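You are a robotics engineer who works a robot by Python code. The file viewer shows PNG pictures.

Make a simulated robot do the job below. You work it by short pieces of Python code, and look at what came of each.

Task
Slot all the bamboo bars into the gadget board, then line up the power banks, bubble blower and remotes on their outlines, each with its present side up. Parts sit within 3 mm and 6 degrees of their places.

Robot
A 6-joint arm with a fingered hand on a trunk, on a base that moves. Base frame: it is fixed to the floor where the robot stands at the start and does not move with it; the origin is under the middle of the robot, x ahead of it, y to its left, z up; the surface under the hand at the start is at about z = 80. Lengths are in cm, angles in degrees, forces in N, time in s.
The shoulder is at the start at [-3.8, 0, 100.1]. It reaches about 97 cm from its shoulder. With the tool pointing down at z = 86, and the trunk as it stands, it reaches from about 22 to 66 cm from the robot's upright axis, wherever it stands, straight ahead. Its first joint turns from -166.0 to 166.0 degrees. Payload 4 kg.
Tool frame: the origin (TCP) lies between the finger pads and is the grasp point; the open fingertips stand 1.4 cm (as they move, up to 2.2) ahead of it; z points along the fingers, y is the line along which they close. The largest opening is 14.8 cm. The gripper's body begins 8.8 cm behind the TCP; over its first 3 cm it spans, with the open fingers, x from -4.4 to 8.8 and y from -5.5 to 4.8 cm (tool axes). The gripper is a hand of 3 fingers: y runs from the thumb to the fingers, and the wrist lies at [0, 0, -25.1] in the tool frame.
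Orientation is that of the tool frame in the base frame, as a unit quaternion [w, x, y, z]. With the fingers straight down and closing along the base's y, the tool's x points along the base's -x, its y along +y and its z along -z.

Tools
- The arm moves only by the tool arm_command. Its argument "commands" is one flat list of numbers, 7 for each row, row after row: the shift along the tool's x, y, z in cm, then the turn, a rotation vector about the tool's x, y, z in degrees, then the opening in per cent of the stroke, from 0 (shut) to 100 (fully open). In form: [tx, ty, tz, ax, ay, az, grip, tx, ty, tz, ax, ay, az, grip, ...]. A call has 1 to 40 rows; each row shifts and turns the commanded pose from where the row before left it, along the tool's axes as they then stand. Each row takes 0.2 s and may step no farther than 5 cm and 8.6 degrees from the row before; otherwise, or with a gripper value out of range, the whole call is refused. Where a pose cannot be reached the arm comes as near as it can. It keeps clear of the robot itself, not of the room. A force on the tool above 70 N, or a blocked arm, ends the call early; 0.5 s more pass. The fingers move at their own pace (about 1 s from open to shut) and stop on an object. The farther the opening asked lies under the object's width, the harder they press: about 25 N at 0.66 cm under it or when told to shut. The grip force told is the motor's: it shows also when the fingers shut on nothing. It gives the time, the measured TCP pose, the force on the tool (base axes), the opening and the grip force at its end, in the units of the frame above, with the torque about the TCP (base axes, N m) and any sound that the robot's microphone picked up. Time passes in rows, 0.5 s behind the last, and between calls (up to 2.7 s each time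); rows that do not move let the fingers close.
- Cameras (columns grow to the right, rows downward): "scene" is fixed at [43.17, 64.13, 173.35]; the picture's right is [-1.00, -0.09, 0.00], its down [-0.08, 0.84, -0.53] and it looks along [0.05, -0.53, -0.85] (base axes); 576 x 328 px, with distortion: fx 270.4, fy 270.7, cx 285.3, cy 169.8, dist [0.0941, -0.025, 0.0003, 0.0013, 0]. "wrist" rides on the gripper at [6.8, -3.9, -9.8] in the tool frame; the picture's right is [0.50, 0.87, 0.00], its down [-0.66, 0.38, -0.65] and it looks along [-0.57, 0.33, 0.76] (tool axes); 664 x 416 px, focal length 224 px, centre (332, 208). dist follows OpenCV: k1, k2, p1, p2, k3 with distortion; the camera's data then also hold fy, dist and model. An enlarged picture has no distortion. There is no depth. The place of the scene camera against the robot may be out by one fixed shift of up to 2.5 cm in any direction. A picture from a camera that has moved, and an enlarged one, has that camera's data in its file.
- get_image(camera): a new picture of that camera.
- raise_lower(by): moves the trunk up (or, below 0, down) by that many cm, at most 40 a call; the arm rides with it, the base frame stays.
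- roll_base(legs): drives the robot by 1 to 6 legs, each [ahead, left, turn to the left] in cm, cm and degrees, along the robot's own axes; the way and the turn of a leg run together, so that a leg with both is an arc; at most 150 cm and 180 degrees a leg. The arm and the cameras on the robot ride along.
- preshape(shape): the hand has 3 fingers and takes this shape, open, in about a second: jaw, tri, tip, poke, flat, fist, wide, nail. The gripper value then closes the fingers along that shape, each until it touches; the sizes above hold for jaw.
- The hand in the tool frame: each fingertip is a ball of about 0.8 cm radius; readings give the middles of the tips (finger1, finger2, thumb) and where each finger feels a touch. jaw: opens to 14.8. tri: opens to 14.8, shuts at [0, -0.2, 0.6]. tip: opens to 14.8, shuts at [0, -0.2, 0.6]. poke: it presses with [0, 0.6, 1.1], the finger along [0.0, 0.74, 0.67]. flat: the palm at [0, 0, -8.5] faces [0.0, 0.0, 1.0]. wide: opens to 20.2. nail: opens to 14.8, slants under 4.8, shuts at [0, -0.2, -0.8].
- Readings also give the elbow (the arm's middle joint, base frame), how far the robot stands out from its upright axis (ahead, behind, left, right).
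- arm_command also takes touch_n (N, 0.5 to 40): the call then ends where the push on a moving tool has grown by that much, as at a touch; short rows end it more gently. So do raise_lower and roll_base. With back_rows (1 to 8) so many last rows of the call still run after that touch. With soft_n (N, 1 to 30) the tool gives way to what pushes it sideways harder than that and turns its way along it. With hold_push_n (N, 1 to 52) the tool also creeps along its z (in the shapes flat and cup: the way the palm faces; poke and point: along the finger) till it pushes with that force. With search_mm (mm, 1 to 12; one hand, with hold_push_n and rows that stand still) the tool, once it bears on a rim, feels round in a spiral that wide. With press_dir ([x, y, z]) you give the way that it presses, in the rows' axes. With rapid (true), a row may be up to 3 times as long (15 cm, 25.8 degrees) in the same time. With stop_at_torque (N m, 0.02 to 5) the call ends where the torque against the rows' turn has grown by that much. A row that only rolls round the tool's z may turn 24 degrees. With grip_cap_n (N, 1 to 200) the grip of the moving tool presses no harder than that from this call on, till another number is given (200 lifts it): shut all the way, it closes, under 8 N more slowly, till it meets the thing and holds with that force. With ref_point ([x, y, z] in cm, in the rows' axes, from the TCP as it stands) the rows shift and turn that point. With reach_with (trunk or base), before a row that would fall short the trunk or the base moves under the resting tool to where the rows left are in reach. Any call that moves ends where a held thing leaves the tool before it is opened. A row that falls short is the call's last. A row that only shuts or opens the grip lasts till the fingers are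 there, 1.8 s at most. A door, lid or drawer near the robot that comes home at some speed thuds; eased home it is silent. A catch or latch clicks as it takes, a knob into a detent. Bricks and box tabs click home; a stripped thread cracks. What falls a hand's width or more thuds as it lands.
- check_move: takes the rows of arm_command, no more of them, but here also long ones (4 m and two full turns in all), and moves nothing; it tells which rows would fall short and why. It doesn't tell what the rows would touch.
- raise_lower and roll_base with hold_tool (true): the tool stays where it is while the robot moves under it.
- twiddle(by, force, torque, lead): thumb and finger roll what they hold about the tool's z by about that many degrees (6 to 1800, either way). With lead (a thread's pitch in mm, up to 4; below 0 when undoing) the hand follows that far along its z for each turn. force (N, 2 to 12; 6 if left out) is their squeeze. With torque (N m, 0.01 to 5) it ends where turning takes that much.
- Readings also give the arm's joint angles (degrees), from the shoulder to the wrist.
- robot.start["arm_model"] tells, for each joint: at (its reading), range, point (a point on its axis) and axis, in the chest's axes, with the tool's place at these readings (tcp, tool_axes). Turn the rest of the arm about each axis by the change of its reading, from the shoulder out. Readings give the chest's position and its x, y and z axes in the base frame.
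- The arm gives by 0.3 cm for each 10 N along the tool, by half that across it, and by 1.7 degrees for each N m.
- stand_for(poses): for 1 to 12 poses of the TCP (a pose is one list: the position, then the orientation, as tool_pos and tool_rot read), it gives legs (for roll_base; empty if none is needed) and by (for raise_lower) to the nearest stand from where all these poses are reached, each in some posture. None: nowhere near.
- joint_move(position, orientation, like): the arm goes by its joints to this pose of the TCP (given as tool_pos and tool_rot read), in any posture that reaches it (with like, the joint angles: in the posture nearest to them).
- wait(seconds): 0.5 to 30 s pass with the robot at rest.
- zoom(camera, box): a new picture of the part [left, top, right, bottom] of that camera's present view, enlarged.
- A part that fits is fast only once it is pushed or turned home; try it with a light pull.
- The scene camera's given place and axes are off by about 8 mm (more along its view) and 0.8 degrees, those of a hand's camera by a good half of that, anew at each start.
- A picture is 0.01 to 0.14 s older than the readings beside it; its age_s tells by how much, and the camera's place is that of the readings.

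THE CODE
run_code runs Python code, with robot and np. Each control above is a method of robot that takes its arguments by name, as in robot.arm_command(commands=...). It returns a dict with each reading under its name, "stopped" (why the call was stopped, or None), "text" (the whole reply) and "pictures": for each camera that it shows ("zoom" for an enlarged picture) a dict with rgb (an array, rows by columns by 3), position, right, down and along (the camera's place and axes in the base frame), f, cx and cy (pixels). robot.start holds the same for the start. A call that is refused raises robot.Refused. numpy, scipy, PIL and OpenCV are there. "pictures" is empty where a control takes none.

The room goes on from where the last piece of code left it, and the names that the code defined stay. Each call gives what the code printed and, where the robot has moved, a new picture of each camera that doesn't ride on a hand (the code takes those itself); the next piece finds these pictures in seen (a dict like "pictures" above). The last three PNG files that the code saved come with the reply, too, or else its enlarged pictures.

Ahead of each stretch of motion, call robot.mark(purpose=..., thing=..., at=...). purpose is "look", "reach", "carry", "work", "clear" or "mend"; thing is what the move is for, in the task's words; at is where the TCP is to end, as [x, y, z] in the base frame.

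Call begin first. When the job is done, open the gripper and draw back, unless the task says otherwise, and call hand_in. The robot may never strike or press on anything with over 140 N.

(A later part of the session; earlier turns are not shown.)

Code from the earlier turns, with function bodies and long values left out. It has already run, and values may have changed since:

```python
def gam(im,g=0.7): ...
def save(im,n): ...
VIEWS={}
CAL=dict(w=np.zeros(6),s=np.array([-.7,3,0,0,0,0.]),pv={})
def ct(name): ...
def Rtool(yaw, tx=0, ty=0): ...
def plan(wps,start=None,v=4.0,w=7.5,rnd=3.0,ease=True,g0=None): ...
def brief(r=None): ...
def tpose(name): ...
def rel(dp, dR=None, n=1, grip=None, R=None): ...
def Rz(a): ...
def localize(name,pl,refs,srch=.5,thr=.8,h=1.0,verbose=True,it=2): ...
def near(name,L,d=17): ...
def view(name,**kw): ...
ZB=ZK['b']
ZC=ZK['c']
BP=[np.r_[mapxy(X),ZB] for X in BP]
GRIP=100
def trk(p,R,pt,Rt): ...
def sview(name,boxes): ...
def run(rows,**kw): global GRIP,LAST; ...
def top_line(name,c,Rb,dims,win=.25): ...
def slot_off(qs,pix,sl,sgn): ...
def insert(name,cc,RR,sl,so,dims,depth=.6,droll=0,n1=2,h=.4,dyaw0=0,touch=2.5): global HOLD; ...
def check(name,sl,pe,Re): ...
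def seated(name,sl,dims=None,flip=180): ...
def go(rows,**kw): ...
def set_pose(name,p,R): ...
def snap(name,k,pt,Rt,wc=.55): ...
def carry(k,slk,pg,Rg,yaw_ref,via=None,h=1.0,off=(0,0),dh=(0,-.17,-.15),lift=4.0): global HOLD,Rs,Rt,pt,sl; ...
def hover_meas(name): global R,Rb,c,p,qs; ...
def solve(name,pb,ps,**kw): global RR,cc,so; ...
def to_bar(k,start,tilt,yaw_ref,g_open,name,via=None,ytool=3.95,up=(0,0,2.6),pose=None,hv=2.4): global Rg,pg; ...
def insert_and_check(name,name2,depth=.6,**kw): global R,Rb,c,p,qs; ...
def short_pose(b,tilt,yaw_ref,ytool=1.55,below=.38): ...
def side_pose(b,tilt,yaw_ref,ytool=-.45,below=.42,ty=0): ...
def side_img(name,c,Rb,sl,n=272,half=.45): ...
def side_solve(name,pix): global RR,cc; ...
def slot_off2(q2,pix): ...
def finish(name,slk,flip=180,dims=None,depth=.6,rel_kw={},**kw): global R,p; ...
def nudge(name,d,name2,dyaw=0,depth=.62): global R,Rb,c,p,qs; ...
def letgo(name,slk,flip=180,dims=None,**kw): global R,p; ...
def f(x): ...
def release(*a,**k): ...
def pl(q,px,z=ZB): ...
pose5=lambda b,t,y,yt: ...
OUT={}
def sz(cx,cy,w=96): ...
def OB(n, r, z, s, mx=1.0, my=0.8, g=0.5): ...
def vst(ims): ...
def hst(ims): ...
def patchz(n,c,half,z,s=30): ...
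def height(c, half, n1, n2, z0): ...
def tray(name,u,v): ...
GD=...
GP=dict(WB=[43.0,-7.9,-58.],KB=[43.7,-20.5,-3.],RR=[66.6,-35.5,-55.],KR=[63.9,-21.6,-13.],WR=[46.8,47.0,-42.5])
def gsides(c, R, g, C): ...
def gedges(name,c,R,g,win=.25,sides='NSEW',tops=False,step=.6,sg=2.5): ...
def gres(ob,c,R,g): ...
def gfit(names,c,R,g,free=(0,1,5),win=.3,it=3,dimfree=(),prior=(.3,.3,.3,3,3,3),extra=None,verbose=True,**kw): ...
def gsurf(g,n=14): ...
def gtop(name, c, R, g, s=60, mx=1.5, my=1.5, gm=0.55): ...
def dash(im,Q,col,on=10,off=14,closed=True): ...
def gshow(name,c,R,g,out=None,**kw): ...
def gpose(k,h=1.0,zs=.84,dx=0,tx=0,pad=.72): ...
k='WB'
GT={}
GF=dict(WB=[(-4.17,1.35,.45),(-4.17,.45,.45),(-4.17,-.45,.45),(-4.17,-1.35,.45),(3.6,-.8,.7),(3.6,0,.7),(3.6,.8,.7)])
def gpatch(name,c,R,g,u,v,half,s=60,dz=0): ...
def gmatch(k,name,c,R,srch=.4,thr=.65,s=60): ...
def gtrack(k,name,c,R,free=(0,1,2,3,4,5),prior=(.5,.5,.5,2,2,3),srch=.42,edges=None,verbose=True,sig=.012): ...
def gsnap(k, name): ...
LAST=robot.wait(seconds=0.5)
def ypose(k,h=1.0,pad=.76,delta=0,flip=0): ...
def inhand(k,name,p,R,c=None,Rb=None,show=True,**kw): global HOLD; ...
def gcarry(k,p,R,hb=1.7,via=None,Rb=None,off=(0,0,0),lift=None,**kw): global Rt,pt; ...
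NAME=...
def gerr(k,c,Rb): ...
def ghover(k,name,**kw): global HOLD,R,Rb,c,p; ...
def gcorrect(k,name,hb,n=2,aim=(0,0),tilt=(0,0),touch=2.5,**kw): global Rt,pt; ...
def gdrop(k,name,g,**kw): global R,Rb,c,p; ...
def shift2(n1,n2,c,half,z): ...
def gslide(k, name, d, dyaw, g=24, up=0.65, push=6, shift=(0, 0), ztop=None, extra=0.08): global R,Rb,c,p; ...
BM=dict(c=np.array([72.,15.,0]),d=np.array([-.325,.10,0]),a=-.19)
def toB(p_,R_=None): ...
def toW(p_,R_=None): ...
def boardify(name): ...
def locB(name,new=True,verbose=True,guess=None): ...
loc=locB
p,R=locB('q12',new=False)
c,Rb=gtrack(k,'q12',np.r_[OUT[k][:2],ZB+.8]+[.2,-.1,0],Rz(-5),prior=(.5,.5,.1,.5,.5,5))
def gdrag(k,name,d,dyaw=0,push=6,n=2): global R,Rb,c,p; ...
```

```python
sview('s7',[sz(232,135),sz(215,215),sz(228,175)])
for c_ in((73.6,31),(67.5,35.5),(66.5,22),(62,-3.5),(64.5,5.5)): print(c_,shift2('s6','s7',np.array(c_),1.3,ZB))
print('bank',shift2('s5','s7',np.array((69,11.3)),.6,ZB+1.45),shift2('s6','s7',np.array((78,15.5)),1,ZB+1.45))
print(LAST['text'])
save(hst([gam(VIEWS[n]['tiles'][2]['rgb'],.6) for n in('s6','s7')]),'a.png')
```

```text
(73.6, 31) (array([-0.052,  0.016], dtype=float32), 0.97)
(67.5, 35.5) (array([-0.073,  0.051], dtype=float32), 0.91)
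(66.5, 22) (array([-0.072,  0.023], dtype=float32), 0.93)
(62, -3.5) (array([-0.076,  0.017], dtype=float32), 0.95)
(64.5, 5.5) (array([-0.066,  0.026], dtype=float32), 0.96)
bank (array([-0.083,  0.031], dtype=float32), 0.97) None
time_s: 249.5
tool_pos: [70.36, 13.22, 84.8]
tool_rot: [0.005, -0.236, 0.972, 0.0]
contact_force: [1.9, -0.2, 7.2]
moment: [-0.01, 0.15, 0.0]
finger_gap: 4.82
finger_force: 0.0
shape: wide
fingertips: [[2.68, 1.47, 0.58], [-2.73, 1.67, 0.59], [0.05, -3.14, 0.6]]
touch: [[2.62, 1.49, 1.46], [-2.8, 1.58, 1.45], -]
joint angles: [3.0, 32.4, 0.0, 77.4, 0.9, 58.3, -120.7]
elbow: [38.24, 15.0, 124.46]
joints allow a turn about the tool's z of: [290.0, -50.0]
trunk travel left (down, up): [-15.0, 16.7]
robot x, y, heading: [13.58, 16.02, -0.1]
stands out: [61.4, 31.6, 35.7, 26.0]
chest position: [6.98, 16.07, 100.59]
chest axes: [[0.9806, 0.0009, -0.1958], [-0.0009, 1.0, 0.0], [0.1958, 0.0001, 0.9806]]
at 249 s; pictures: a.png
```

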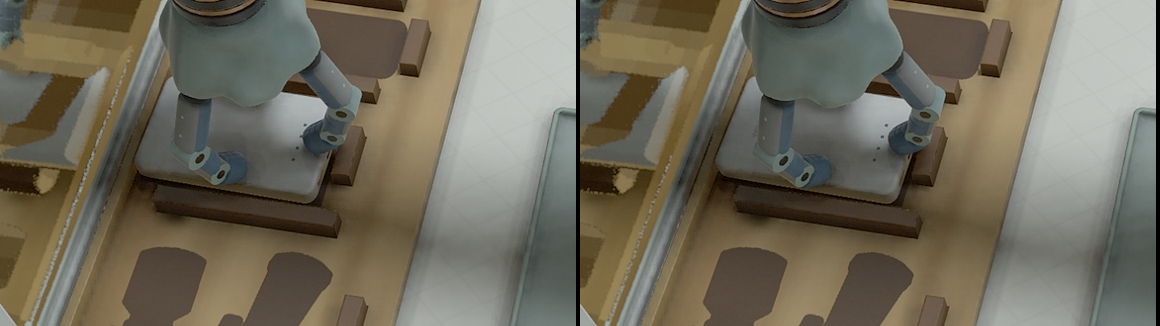

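```python
BM['d']=BM['d']+[-.075,.03,0]
r_=np.array([*(OUT['WB'][:2]+Rz(-3.82)[:2,0]*9),-3.82,10,5.])
ims=[OB(n,r_,ZB,100,0,0,.6) for n in('v1','s0','q11')]
save(vst(ims),'a.png')
for n in('v1','s0','q11','v0'):
    C_=ct(n)[0]['position']; print(n,(Rz(3.82)@(C_-np.r_[r_[:2],ZB])).round(2))
sview('s8',[sz(278,270),sz(262,100),sz(298,82),sz(300,120)])
for c_ in((47,47),(48.7,-21.2),(65.2,-32.5),(52,52),(58.2,-20.5)): print(c_,shift2('s4','s8',np.array(c_),1.3,ZC+1.5))
```

```text
v1 [-38.28  -3.89  35.41]
s0 [-43.01  51.53  91.74]
q11 [-15.3   -6.7   13.25]
v0 [-53.29 -20.94  35.46]
(47, 47) (array([-0.005, -0.009], dtype=float32), 0.96)
(48.7, -21.2) (array([-0.069,  0.137], dtype=float32), 0.23)
(65.2, -32.5) (array([ 0.004, -0.015], dtype=float32), 0.69)
(52, 52) (array([0.004, 0.026], dtype=float32), 0.82)
(58.2, -20.5) None
at 249 s; pictures: a.png
```

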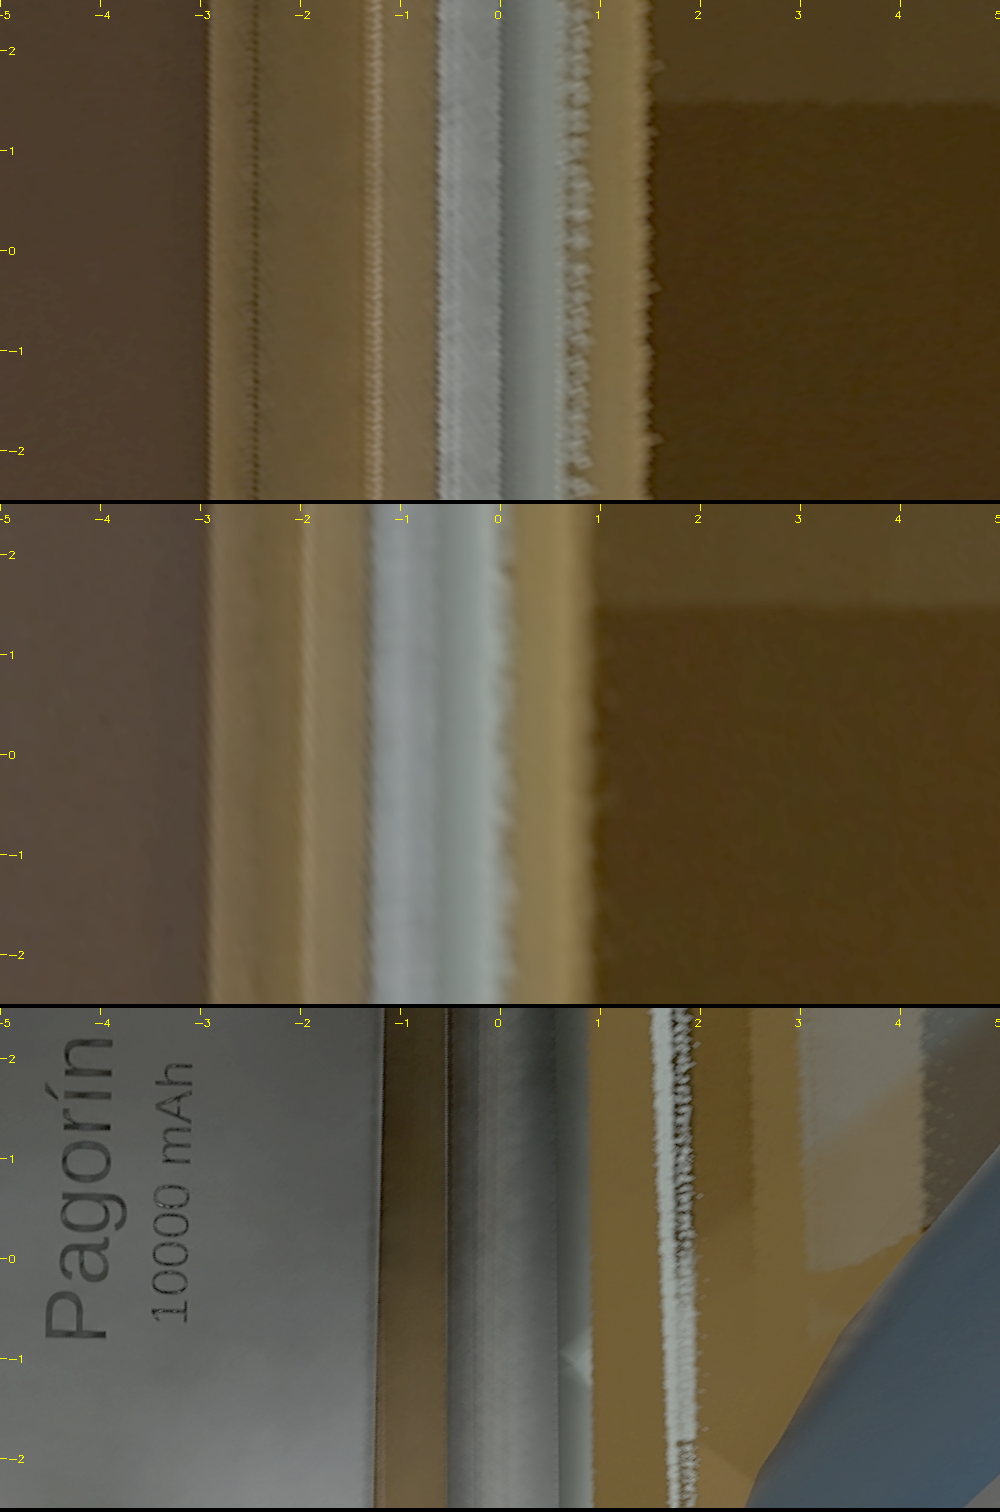

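```python
GD['WB']=[12.16,7.28,1.49,.8,.27]
# shift the template frame to the body's true middle and thickness
n_,ct_,Rt_=GT['WB']; GT['WB']=(n_,ct_+Rt_@[.035,0,-.05],Rt_); GF['WB']=[(u-.035,v,h) for u,v,h in GF['WB']]
c,Rb=gtrack(k,'q13',c,Rb,prior=(.5,.5,.1,.5,.5,5)); e,a=gerr(k,c,Rb)
Ro=Rz(-3.82); gh=78; tip=np.array([-.866*8.68,.5*8.68,.33])
Rh=Rtool(-3.82+150); X=np.r_[OUT[k][:2],ZB+1.3+.8]+Ro@[6.08+e[0]+.5,.2,0]; ph=X-Rh@tip
robot.mark(purpose='mend',thing='white power bank',at=ph.round(1).tolist())
rows,D=plan([(p+[0,0,.9],R,GRIP,.6),(ph+[0,0,1.25],Rh,gh),(ph+[0,0,.75],Rh,gh,.6)],start=(p,R),rnd=.8); print(len(rows))
go(rows,touch_n=12); brief()
p,R=loc('q14'); trk(p,R,ph+[0,0,.75],Rh); c,Rb=gtrack(k,'q14',c,Rb,prior=(.5,.5,.1,.5,.5,5)); e,a=gerr(k,c,Rb)
print('tip',(Ro.T@(p+R@LAST['fingertips'][1]-np.r_[OUT[k][:2],ZB])).round(2))
save(gshow('q14',c,Rb,GD[k],OUT[k],s=55,mx=5,my=3),'a.png')
```

```text
q13 feat 7 / 7 rms 0.001 edge res {} [73.358 12.748 82.602] [-5.02 -0.28  0.02]
WB off (along, left, up) [ 0.231 -0.098  0.005] turn [ 0.02 -0.28 -1.2 ]
12
t 252.3 stop None p [70.73 13.25 84.77] F [0.9, -0.8, 0.0] M [0.01, 0.02, 0.0] gap 15.23 ff 0.0 tips [[7.54, 4.28, 0.31], [-7.57, 4.29, 0.3], [0.0, -8.75, 0.28]] {}
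q14 n 15 corr [ 0.109  0.048 -0.034 -0.086  0.042  0.17 ] rms 0.007
track [-0.043 -0.013 -0.302] [0.15 0.11 0.39]
q14 feat 7 / 7 rms 0.001 edge res {} [73.371 12.745 82.595] [-5.02 -0.14  0.04]
WB off (along, left, up) [ 0.245 -0.1   -0.001] turn [ 0.04 -0.14 -1.2 ]
tip [6.79 0.17 2.56]
at 252 s; pictures: scene, a.png
```

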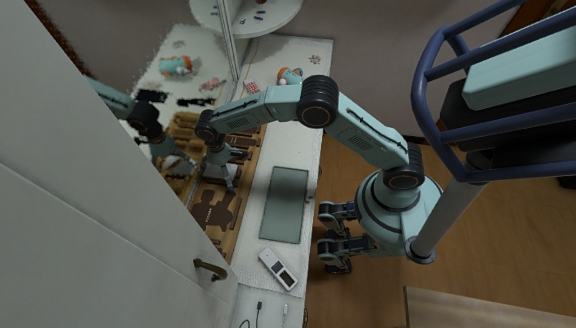

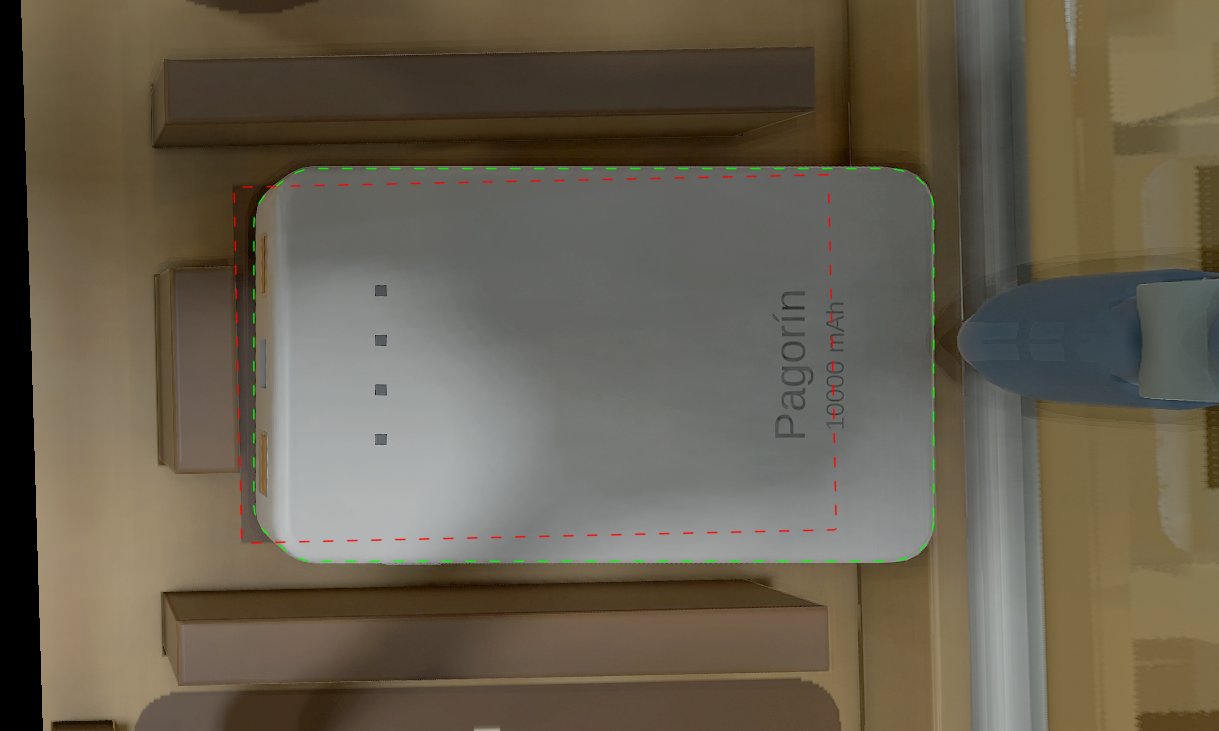

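```python
def gpull(k,name,rows,touch=None):
    global p,R,c,Rb,e
    run(rows,**({} if touch is None else dict(touch_n=touch))); brief()
    p,R=loc(name); c,Rb=gtrack(k,name,c,Rb,prior=(.5,.5,.1,.5,.5,5)); e,a=gerr(k,c,Rb)
    print('tip',(Ro.T@(p+R@LAST['fingertips'][1]-np.r_[OUT[k][:2],ZB])).round(2))
    save(gshow(name,c,Rb,GD[k],OUT[k],s=55,mx=5,my=3),'a.png')
gpull('WB','q15',rel(Ro@[.18,0,-.08],None,1,R=R)+rel([0,0,-.33],None,2,R=R)+rel(Ro@[-.32,0,0],None,3,R=R),touch=6)
```

```text
t 253.7 stop None p [70.38 13.24 84.37] F [0.3, 0.4, 0.0] M [0.02, -0.03, 0.02] gap 15.44 ff 0.1 tips [[7.54, 4.28, 0.31], [-7.64, 4.41, 0.31], [0.0, -8.75, 0.28]] {'touch': [None, [-7.28, 4.14, 0.97], None]}
q15 n 13 corr [ 0.39  -0.001 -0.06  -0.093 -0.078  0.278] rms 0.007
q15 feat 7 / 7 rms 0.001 edge res {} [73.364 12.756 82.599] [-5.07 -0.19  0.05]
WB off (along, left, up) [ 0.237 -0.089  0.003] turn [ 0.05 -0.19 -1.25]
tip [6.87 0.22 2.17]
at 254 s; pictures: scene, a.png
```

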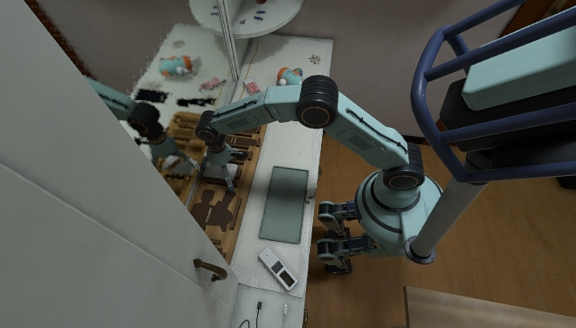

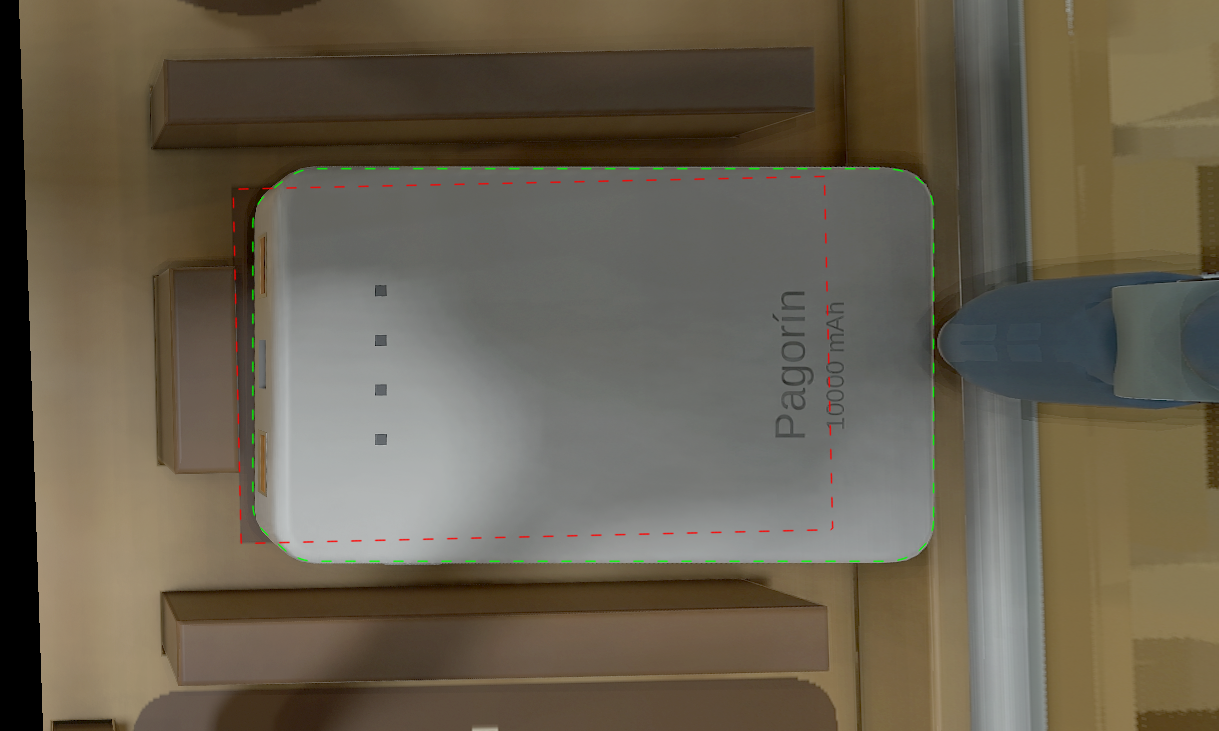

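```python
def bshift(n1,n2,new=True,pts=((73.6,31),(67.5,35.5),(66.5,22),(62,-3.5),(63.2,-11.5))):
    if new: sview(n2,[sz(232,135),sz(215,215),sz(228,175)])
    print([shift2(n1,n2,np.array(c_),1.3,ZB) for c_ in pts])
bshift('s7','s9'); print(LAST['text'])
save(hst([gam(VIEWS[n]['tiles'][2]['rgb'],.6) for n in('s7','s9')]),'a.png')
```

```text
[(array([-0.021,  0.001], dtype=float32), 0.99), (array([-0.033,  0.029], dtype=float32), 0.92), (array([-0.033,  0.006], dtype=float32), 0.64), (array([-0.035, -0.015], dtype=float32), 0.96), (array([-0.06 ,  0.397], dtype=float32), 0.88)]
time_s: 253.7
tool_pos: [70.45, 13.2, 84.34]
tool_rot: [0.0, 0.291, 0.957, 0.002]
contact_force: [0.3, 0.4, 0.0]
moment: [0.02, -0.03, 0.02]
finger_gap: 15.44
finger_force: 0.1
shape: wide
fingertips: [[7.54, 4.28, 0.31], [-7.64, 4.41, 0.31], [0.0, -8.75, 0.28]]
touch: [-, [-7.28, 4.14, 0.97], -]
joint angles: [3.0, 33.5, 0.0, 76.2, 0.9, 59.0, -59.6]
elbow: [38.77, 15.08, 123.93]
joints allow a turn about the tool's z of: [230.0, -110.0]
trunk travel left (down, up): [-15.0, 16.7]
robot x, y, heading: [13.58, 16.02, 0.0]
stands out: [66.6, 31.6, 35.7, 26.0]
chest position: [7.0, 16.07, 100.59]
chest axes: [[0.9806, 0.0009, -0.196], [-0.0009, 1.0, 0.0], [0.196, 0.0002, 0.9806]]
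at 254 s; pictures: a.png
```

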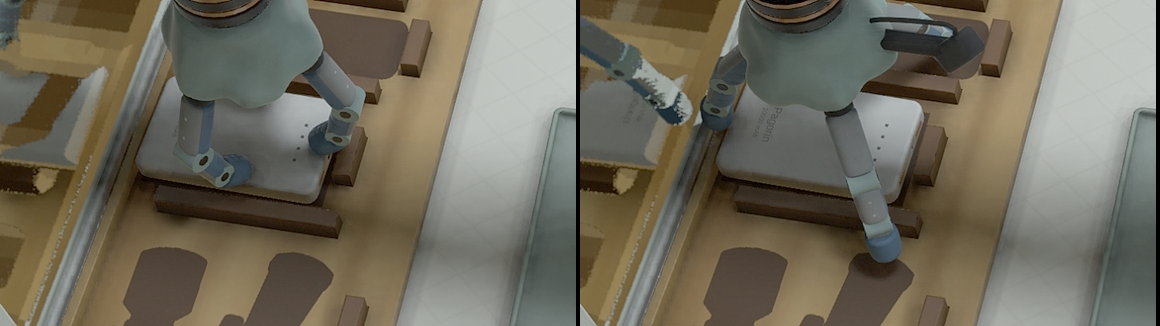

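```python
BM['d']=BM['d']+[-.03,0,0]
gpull('WB','q16',rel(Ro@[-.32,0,-.02],None,3,R=R)); bshift('s9','s10')
```

```text
t 254.6 stop None p [70.35 13.31 84.43] F [0.5, -0.4, 0.1] M [0.0, -0.07, 0.04] gap 15.65 ff 0.0 tips [[7.54, 4.28, 0.31], [-7.49, 4.33, 0.31], [0.0, -8.75, 0.28]] {'touch': [None, [-7.54, 4.26, 0.98], None]}
q16 n 13 corr [ 0.057  0.009 -0.036 -0.138 -0.014  0.214] rms 0.01
q16 feat 7 / 7 rms 0.001 edge res {} [73.362 12.76  82.603] [-5.08 -0.16  0.04]
WB off (along, left, up) [ 0.235 -0.085  0.007] turn [ 0.04 -0.16 -1.26]
tip [6.35 0.26 2.24]
[(array([-0.   ,  0.002], dtype=float32), 1.0), (array([0.004, 0.016], dtype=float32), 0.91), (array([-0.056,  0.048], dtype=float32), 0.7), (array([ 0.001, -0.006], dtype=float32), 0.96), (array([-0.009,  0.073], dtype=float32), 0.95)]
at 255 s; pictures: scene, a.png
```

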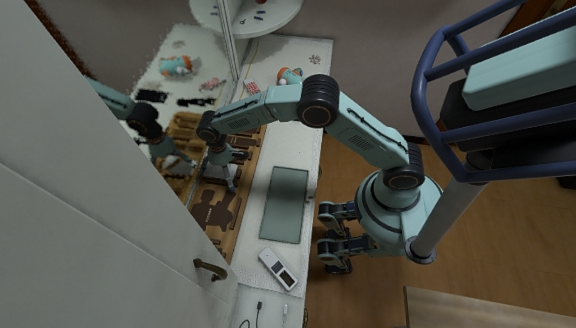

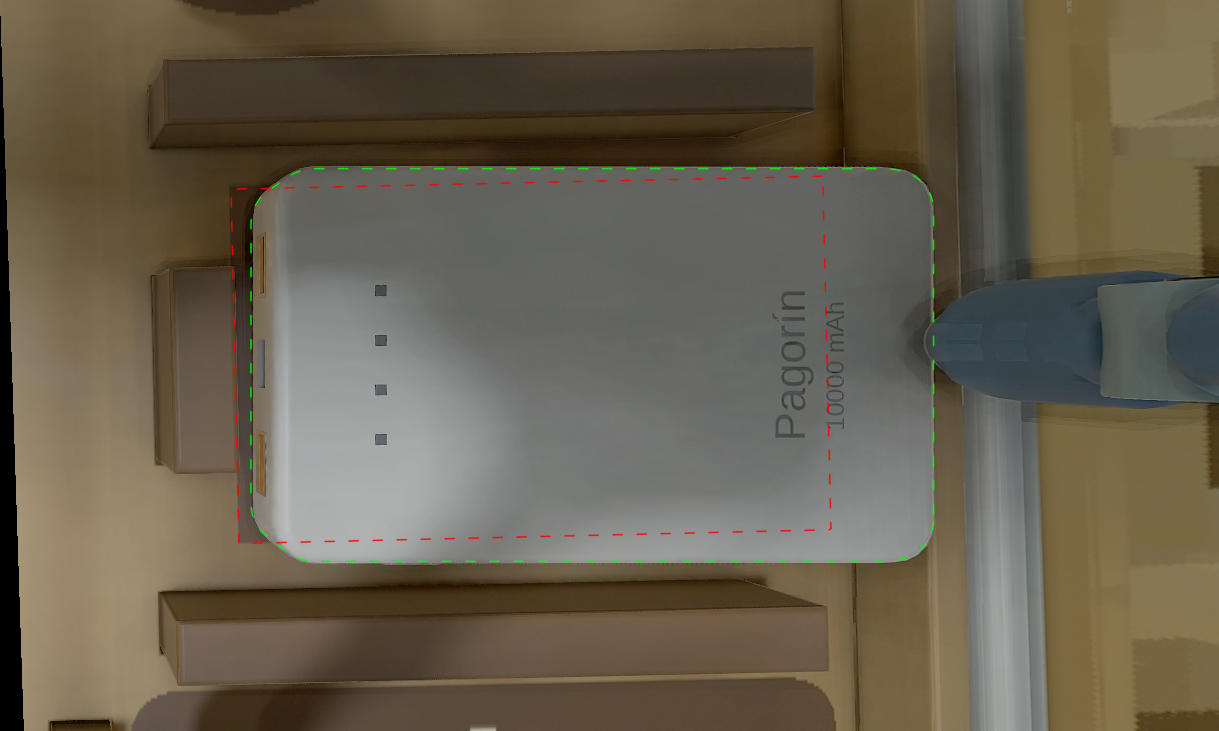

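```python
gpull('WB','q17',rel(Ro@[.3,0,.12],None,1,R=R)+rel(Ro@[.36,0,-.05],None,1,R=R)+rel([0,0,-.3],None,2,R=R))
```

```text
t 255.7 stop None p [70.85 13.22 84.19] F [-0.9, -0.2, 1.0] M [0.02, -0.11, 0.03] gap 15.58 ff 0.1 tips [[7.54, 4.28, 0.31], [-7.49, 4.33, 0.31], [0.07, -8.6, 0.42]] {'touch': [None, [-6.97, 4.06, 0.85], None]}
q17 n 14 corr [ 0.149  0.01  -0.014 -0.078 -0.187  0.388] rms 0.008
q17 feat 7 / 7 rms 0.001 edge res {} [73.369 12.75  82.602] [-5.   -0.06  0.04]
WB off (along, left, up) [ 0.242 -0.095  0.006] turn [ 0.04 -0.06 -1.18]
tip [6.97 0.25 2.09]
at 256 s; pictures: scene, a.png
```

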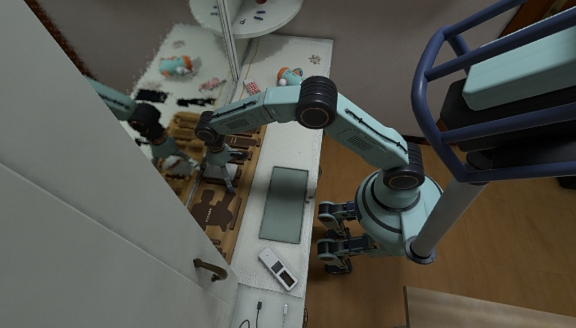

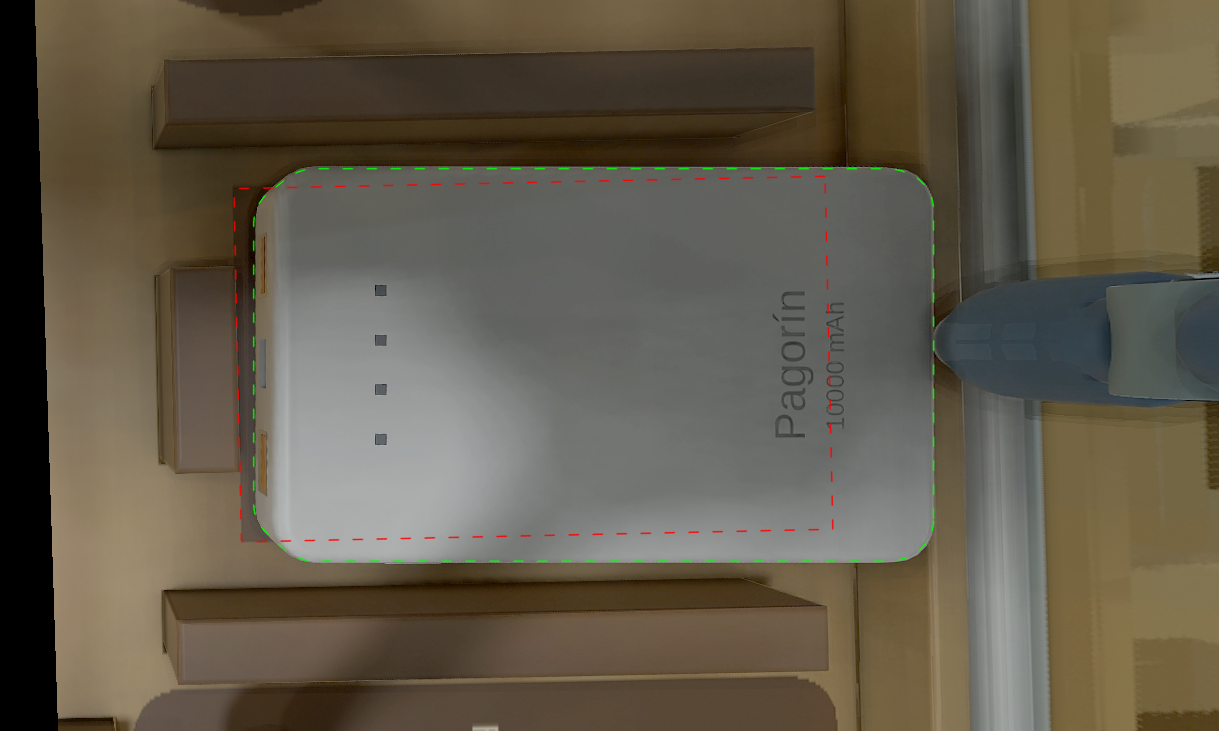

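```python
gpull('WB','q18',rel(Ro@[-.42,0,-.03],None,3,R=R)); bshift('s10','s11')
```

```text
t 256.7 stop None p [70.57 13.32 84.05] F [0.9, 0.7, 1.3] M [0.0, -0.11, -0.01] gap 15.61 ff 0.0 tips [[7.54, 4.28, 0.31], [-7.62, 4.37, 0.3], [-0.01, -8.71, 0.32]] {'touch': [None, [-7.17, 4.15, 0.84], None]}
q18 n 13 corr [-0.175  0.012  0.049 -0.037  0.     0.142] rms 0.005
q18 feat 0 / 7 rms None edge res {} [73.369 12.75  82.602] [-5.   -0.06  0.04]
WB off (along, left, up) [ 0.242 -0.095  0.006] turn [ 0.04 -0.06 -1.18]
tip [6.46 0.25 1.95]
[(array([ 0.211, -0.035], dtype=float32), 0.99), (array([ 0.196, -0.031], dtype=float32), 0.92), (array([0.141, 0.104], dtype=float32), 0.72), (array([ 0.281, -0.058], dtype=float32), 0.95), (array([0.333, 0.428], dtype=float32), 0.95)]
at 257 s; pictures: scene, a.png
```

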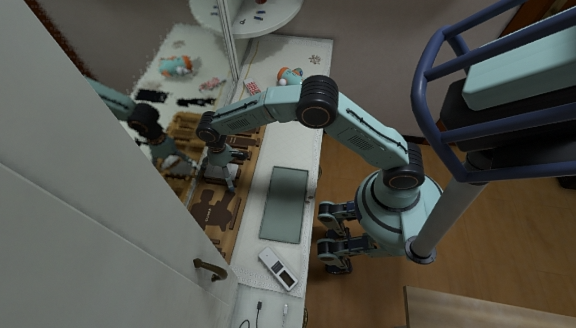

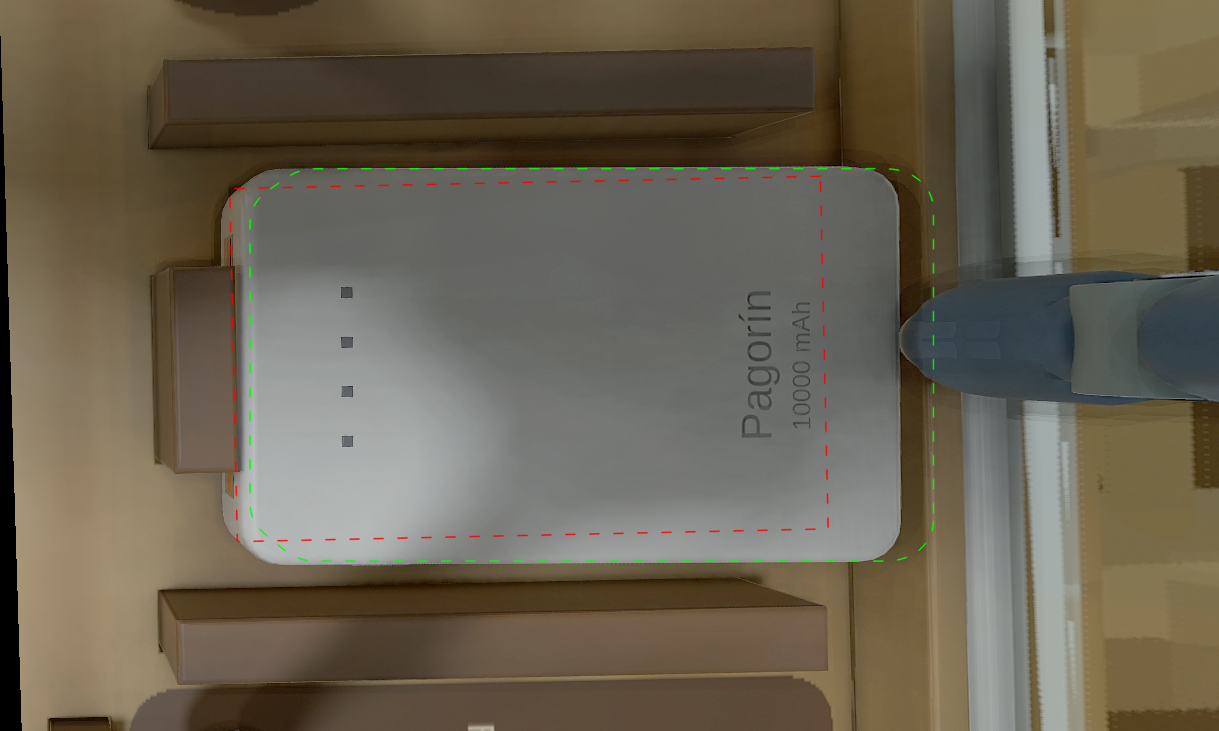

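```python
BM['d']=BM['d']+[.245,-.045,0]; BM['a']+=.12
c,Rb=gtrack(k,'q18',c-Ro[:,0]*.6,Rb,prior=(.5,.5,.1,.5,.5,5)); e,a=gerr(k,c,Rb)
O0=np.r_[OUT[k][:2],ZB]; th=np.array([0,-8.72,.31]); Rh=Rtool(-3.82+150,-7)
X=O0+Ro@[-6.08+e[0]-.8-.35,-3.28,2.75]; ph=X-Rh@th
robot.mark(purpose='mend',thing='white power bank',at=(ph-[0,0,1.5]).round(1).tolist())
rows,D=plan([(p+Ro@[.12,0,.5],R,GRIP,.5),(p+Ro@[0,.3,1.2],R,GRIP,.8),(ph+[0,0,.5],Rh,GRIP,1.6),(ph,Rh,GRIP,.6)],start=(p,R),rnd=.8); print(len(rows))
go(rows); brief()
def gsee(k,name,i=2,mx=4.5):
    global p,R,c,Rb,e,a,tipb
    p,R=loc(name); c,Rb=gtrack(k,name,c,Rb,prior=(.5,.5,.1,.5,.5,5),srch=.7); e,a=gerr(k,c,Rb)
    tipb=Ro.T@(p+R@LAST['fingertips'][i]-np.r_[OUT[k][:2],ZB]); print('tip',tipb.round(2))
    save(gshow(name,c,Rb,GD[k],OUT[k],s=55,mx=mx,my=3),'a.png')
gsee('WB','q19')
```

```text
q18 feat 7 / 7 rms 0.001 edge res {} [72.763 12.789 82.594] [-4.75 -0.08  0.06]
WB off (along, left, up) [-0.365 -0.096 -0.003] turn [ 0.06 -0.08 -0.93]
6
t 258.6 stop None p [69.88 17.3  85.94] F [-0.8, 1.3, 0.2] M [0.02, 0.0, 0.0] gap 15.51 ff 0.1 tips [[7.54, 4.28, 0.31], [-7.46, 4.32, 0.33], [-0.01, -8.71, 0.32]] {}
q19 n 15 corr [ 0.029 -0.018 -0.028 -0.065  0.008  0.231] rms 0.005
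q19 feat 7 / 7 rms 0.001 edge res {} [72.668 12.791 82.603] [-4.77 -0.12  0.1 ]
WB off (along, left, up) [-0.46  -0.1    0.007] turn [ 0.1  -0.12 -0.95]
tip [-7.65 -3.31  2.78]
at 259 s; pictures: scene, a.png
```

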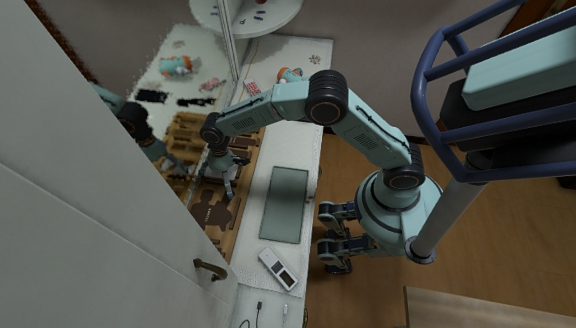

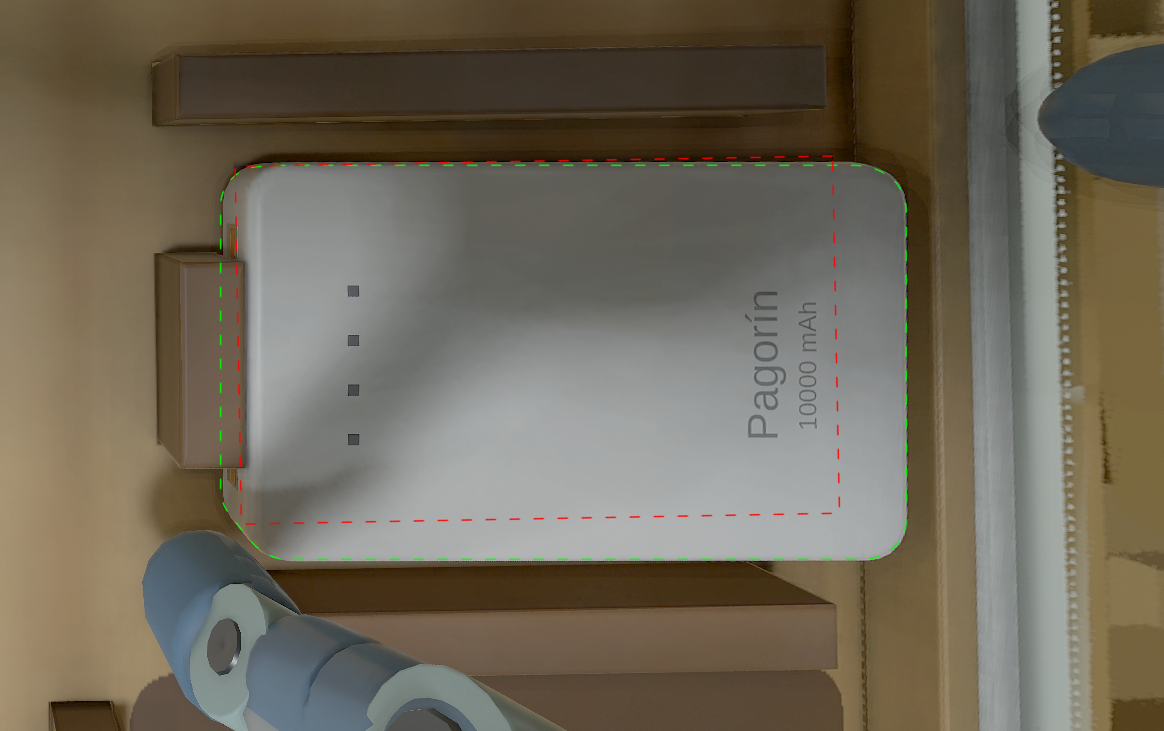

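```python
run(rel([0,0,-1.45],None,3,R=R)+rel(Ro@[.55,0,-.03],None,3,R=R),touch_n=6); brief(); gsee('WB','q20'); bshift('s11','s12')
```

```text
t 260.1 stop None p [70.32 17.31 84.46] F [-1.0, -0.4, -0.2] M [0.0, -0.02, -0.02] gap 15.51 ff 0.1 tips [[7.54, 4.28, 0.31], [-7.46, 4.32, 0.33], [-0.01, -8.71, 0.32]] {'touch': [None, None, [-0.61, -8.37, 0.11]]}
q20 n 14 corr [ 0.074 -0.061 -0.057  0.035 -0.023  0.326] rms 0.008
q20 feat 7 / 7 rms 0.001 edge res {} [72.739 12.805 82.576] [-4.55 -0.15  0.12]
WB off (along, left, up) [-0.389 -0.082 -0.02 ] turn [ 0.12 -0.15 -0.73]
tip [-7.15 -3.29  1.26]
[(array([ 0.055, -0.008], dtype=float32), 0.98), (array([0.027, 0.017], dtype=float32), 0.9), (array([ 0.062, -0.022], dtype=float32), 0.32), (array([ 0.077, -0.026], dtype=float32), 0.95), None]
at 260 s; pictures: scene, a.png
```

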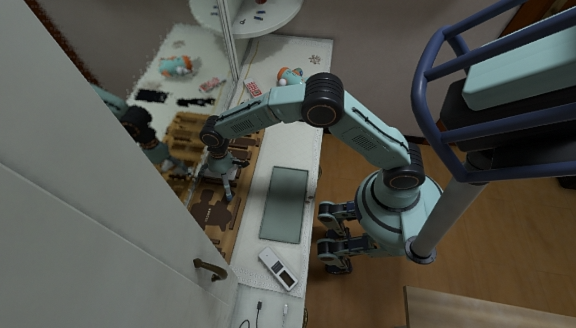

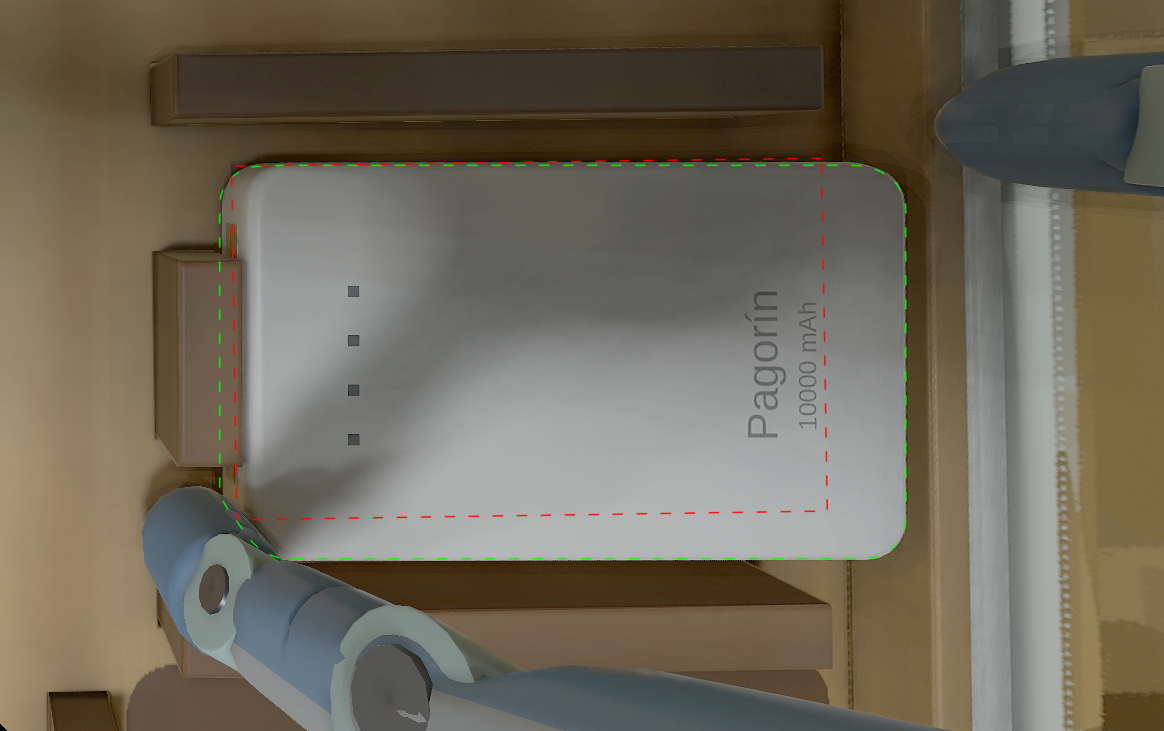

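```python
BM['d']=BM['d']+[.06,-.015,0]
run(rel(Ro@[.38,.02,0],None,3,R=R),touch_n=6); brief(); gsee('WB','q21'); bshift('s12','s13')
```

```text
t 261.0 stop None p [70.86 17.22 84.42] F [-0.5, -0.5, -0.6] M [0.07, 0.0, -0.05] gap 15.51 ff 0.0 tips [[7.54, 4.28, 0.31], [-7.46, 4.32, 0.33], [-0.01, -8.71, 0.32]] {'touch': [None, None, [-0.6, -8.3, 0.32]]}
q21 n 14 corr [-0.021 -0.021  0.019 -0.067  0.035  0.223] rms 0.005
q21 feat 7 / 7 rms 0.001 edge res {} [73.043 12.843 82.585] [-3.29 -0.15  0.12]
WB off (along, left, up) [-0.089 -0.023 -0.011] turn [ 0.12 -0.15  0.53]
tip [-6.78 -3.32  1.29]
[(array([0., 0.], dtype=float32), 1.0), (array([-0.021,  0.037], dtype=float32), 0.91), (array([ 0.462, -0.177], dtype=float32), 0.72), (array([-0.   , -0.016], dtype=float32), 0.94), None]
at 261 s; pictures: scene, a.png
```

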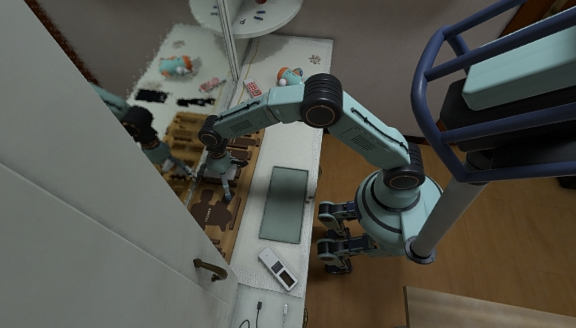

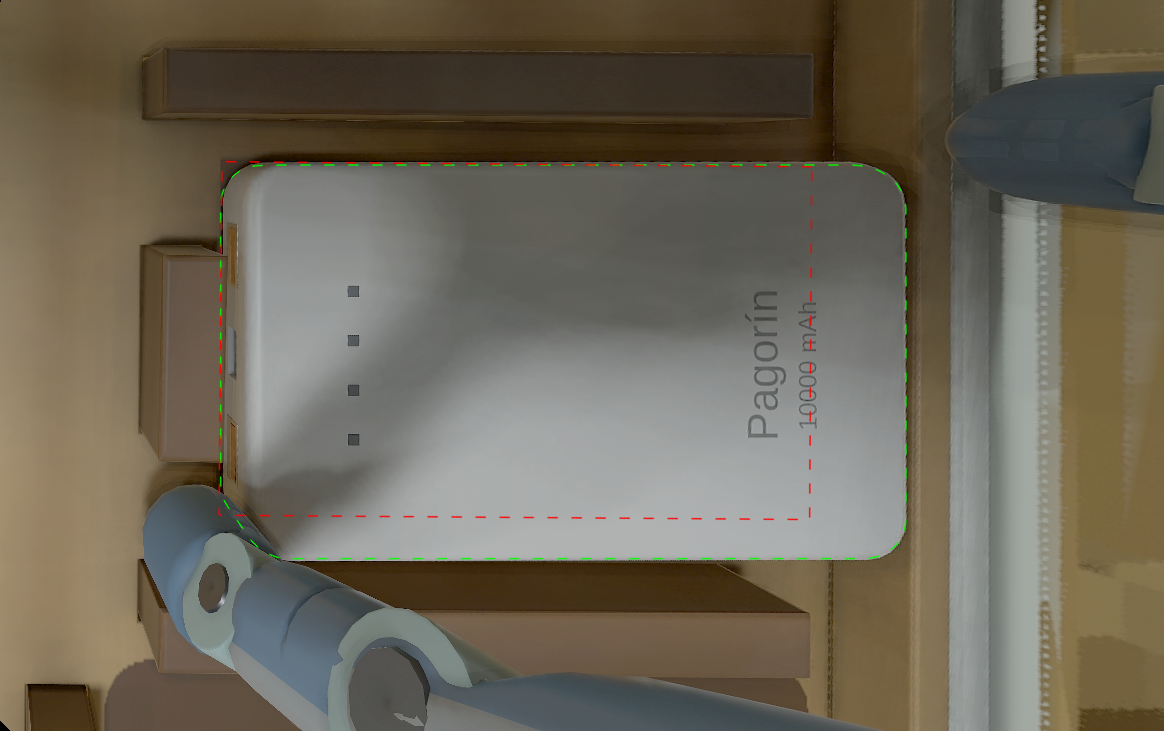

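```python
ZK=ZC-.1   # where things really rest
GD['KB']=[15.17,6.87,1.48,.8,.27]
for k_ in('RR','KR','WR'): GD[k_][2]+=.1
def gworld(k): return np.r_[GP[k][:2],ZK+GD[k][2]/2],Rz(GP[k][2])
def gsnap(k,name):
    c_,R_=gworld(k); c2,R2=gtrack(k,name,c_,R_,prior=(.5,.5,.5,.25,.25,.6),srch=.6)
    p_,Rt_=tpose(name); dR=R_@R2.T; set_pose(name,c_+dR@(p_-c2),dR@Rt_); return tpose(name)
def gpose(k,below=.5,pad=.72,dx=0):
    x,y,yaw=GP[k]; r=(GD[k][1]+2*pad)/1.5; Rg=Rtool(yaw+180)
    return np.array([x,y,ZK+GD[k][2]-below+.6])+Rz(yaw)@[dx,.25*r,0],Rg,(r-.8)*2/.202
k='KB'; GT[k]=('s4',*gworld(k)); GF[k]=[(-5.67,.45,.45),(-5.67,-.45,.45),(-5.67,-1.35,.45),(5,-1,.75),(5,0,.75),(5,1,.75)]
pg,Rg,gc=gpose(k); print(pg,gc)
p,R=toW(p,R)
robot.mark(purpose='reach',thing=NAME[k],at=pg.round(1).tolist())
rows,D=plan([(p+[-.35,0,.25],R,GRIP,.5),(p+[-.5,0,1.9],R,GRIP,.9),(p+[-1.5,-.8,4],R,GRIP,1.8),(pg+[1.5,2,6],Rg,57),(pg+[0,0,2.6],Rg,57,1.6)],start=(p,R),rnd=1.2)
print(len(rows)); go(rows); brief()
view('r1'); p,R=gsnap(k,'r1'); trk(p,R,pg+[0,0,2.6],Rg)
c_,R_=gworld(k); gfit(['r1'],c_,R_,GD[k],dimfree=(0,1),win=.15)
save(gshow('r1',c_,R_,GD[k],s=65,gm=.45),'a.png')
sview('s14',[sz(232,135),sz(215,215),sz(228,175)])
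save(hst([gam(t['rgb'],.6) for t in VIEWS['s14']['tiles'][::2]]),'b.png')
```

```text
[ 43.76457708 -19.5995389   82.04073662] 46.93069306930693
18
t 265.0 stop None p [ 43.33 -19.46  84.37] F [-0.7, -0.1, 0.4] M [0.0, 0.0, -0.03] gap 11.21 ff 0.0 tips [[5.66, 3.36, 0.62], [-5.55, 3.29, 0.59], [0.03, -6.55, 0.57]] {}
r1 feat 6 / 6 rms 0.002 edge res {} [ 43.647 -21.137  81.208] [-3.73  0.03 -0.01]
track [-0.406  0.292 -0.279] [ 0.25  0.01 -0.49]
{'N': '8/8', 'S': '6/7', 'E': '20/22', 'W': '22/22'} [ 43.661 -21.017  81.201] [-3.71  0.    0.  ] [15.1   6.91  1.48  0.8   0.27]
at 265 s; pictures: scene, a.png, b.png
```

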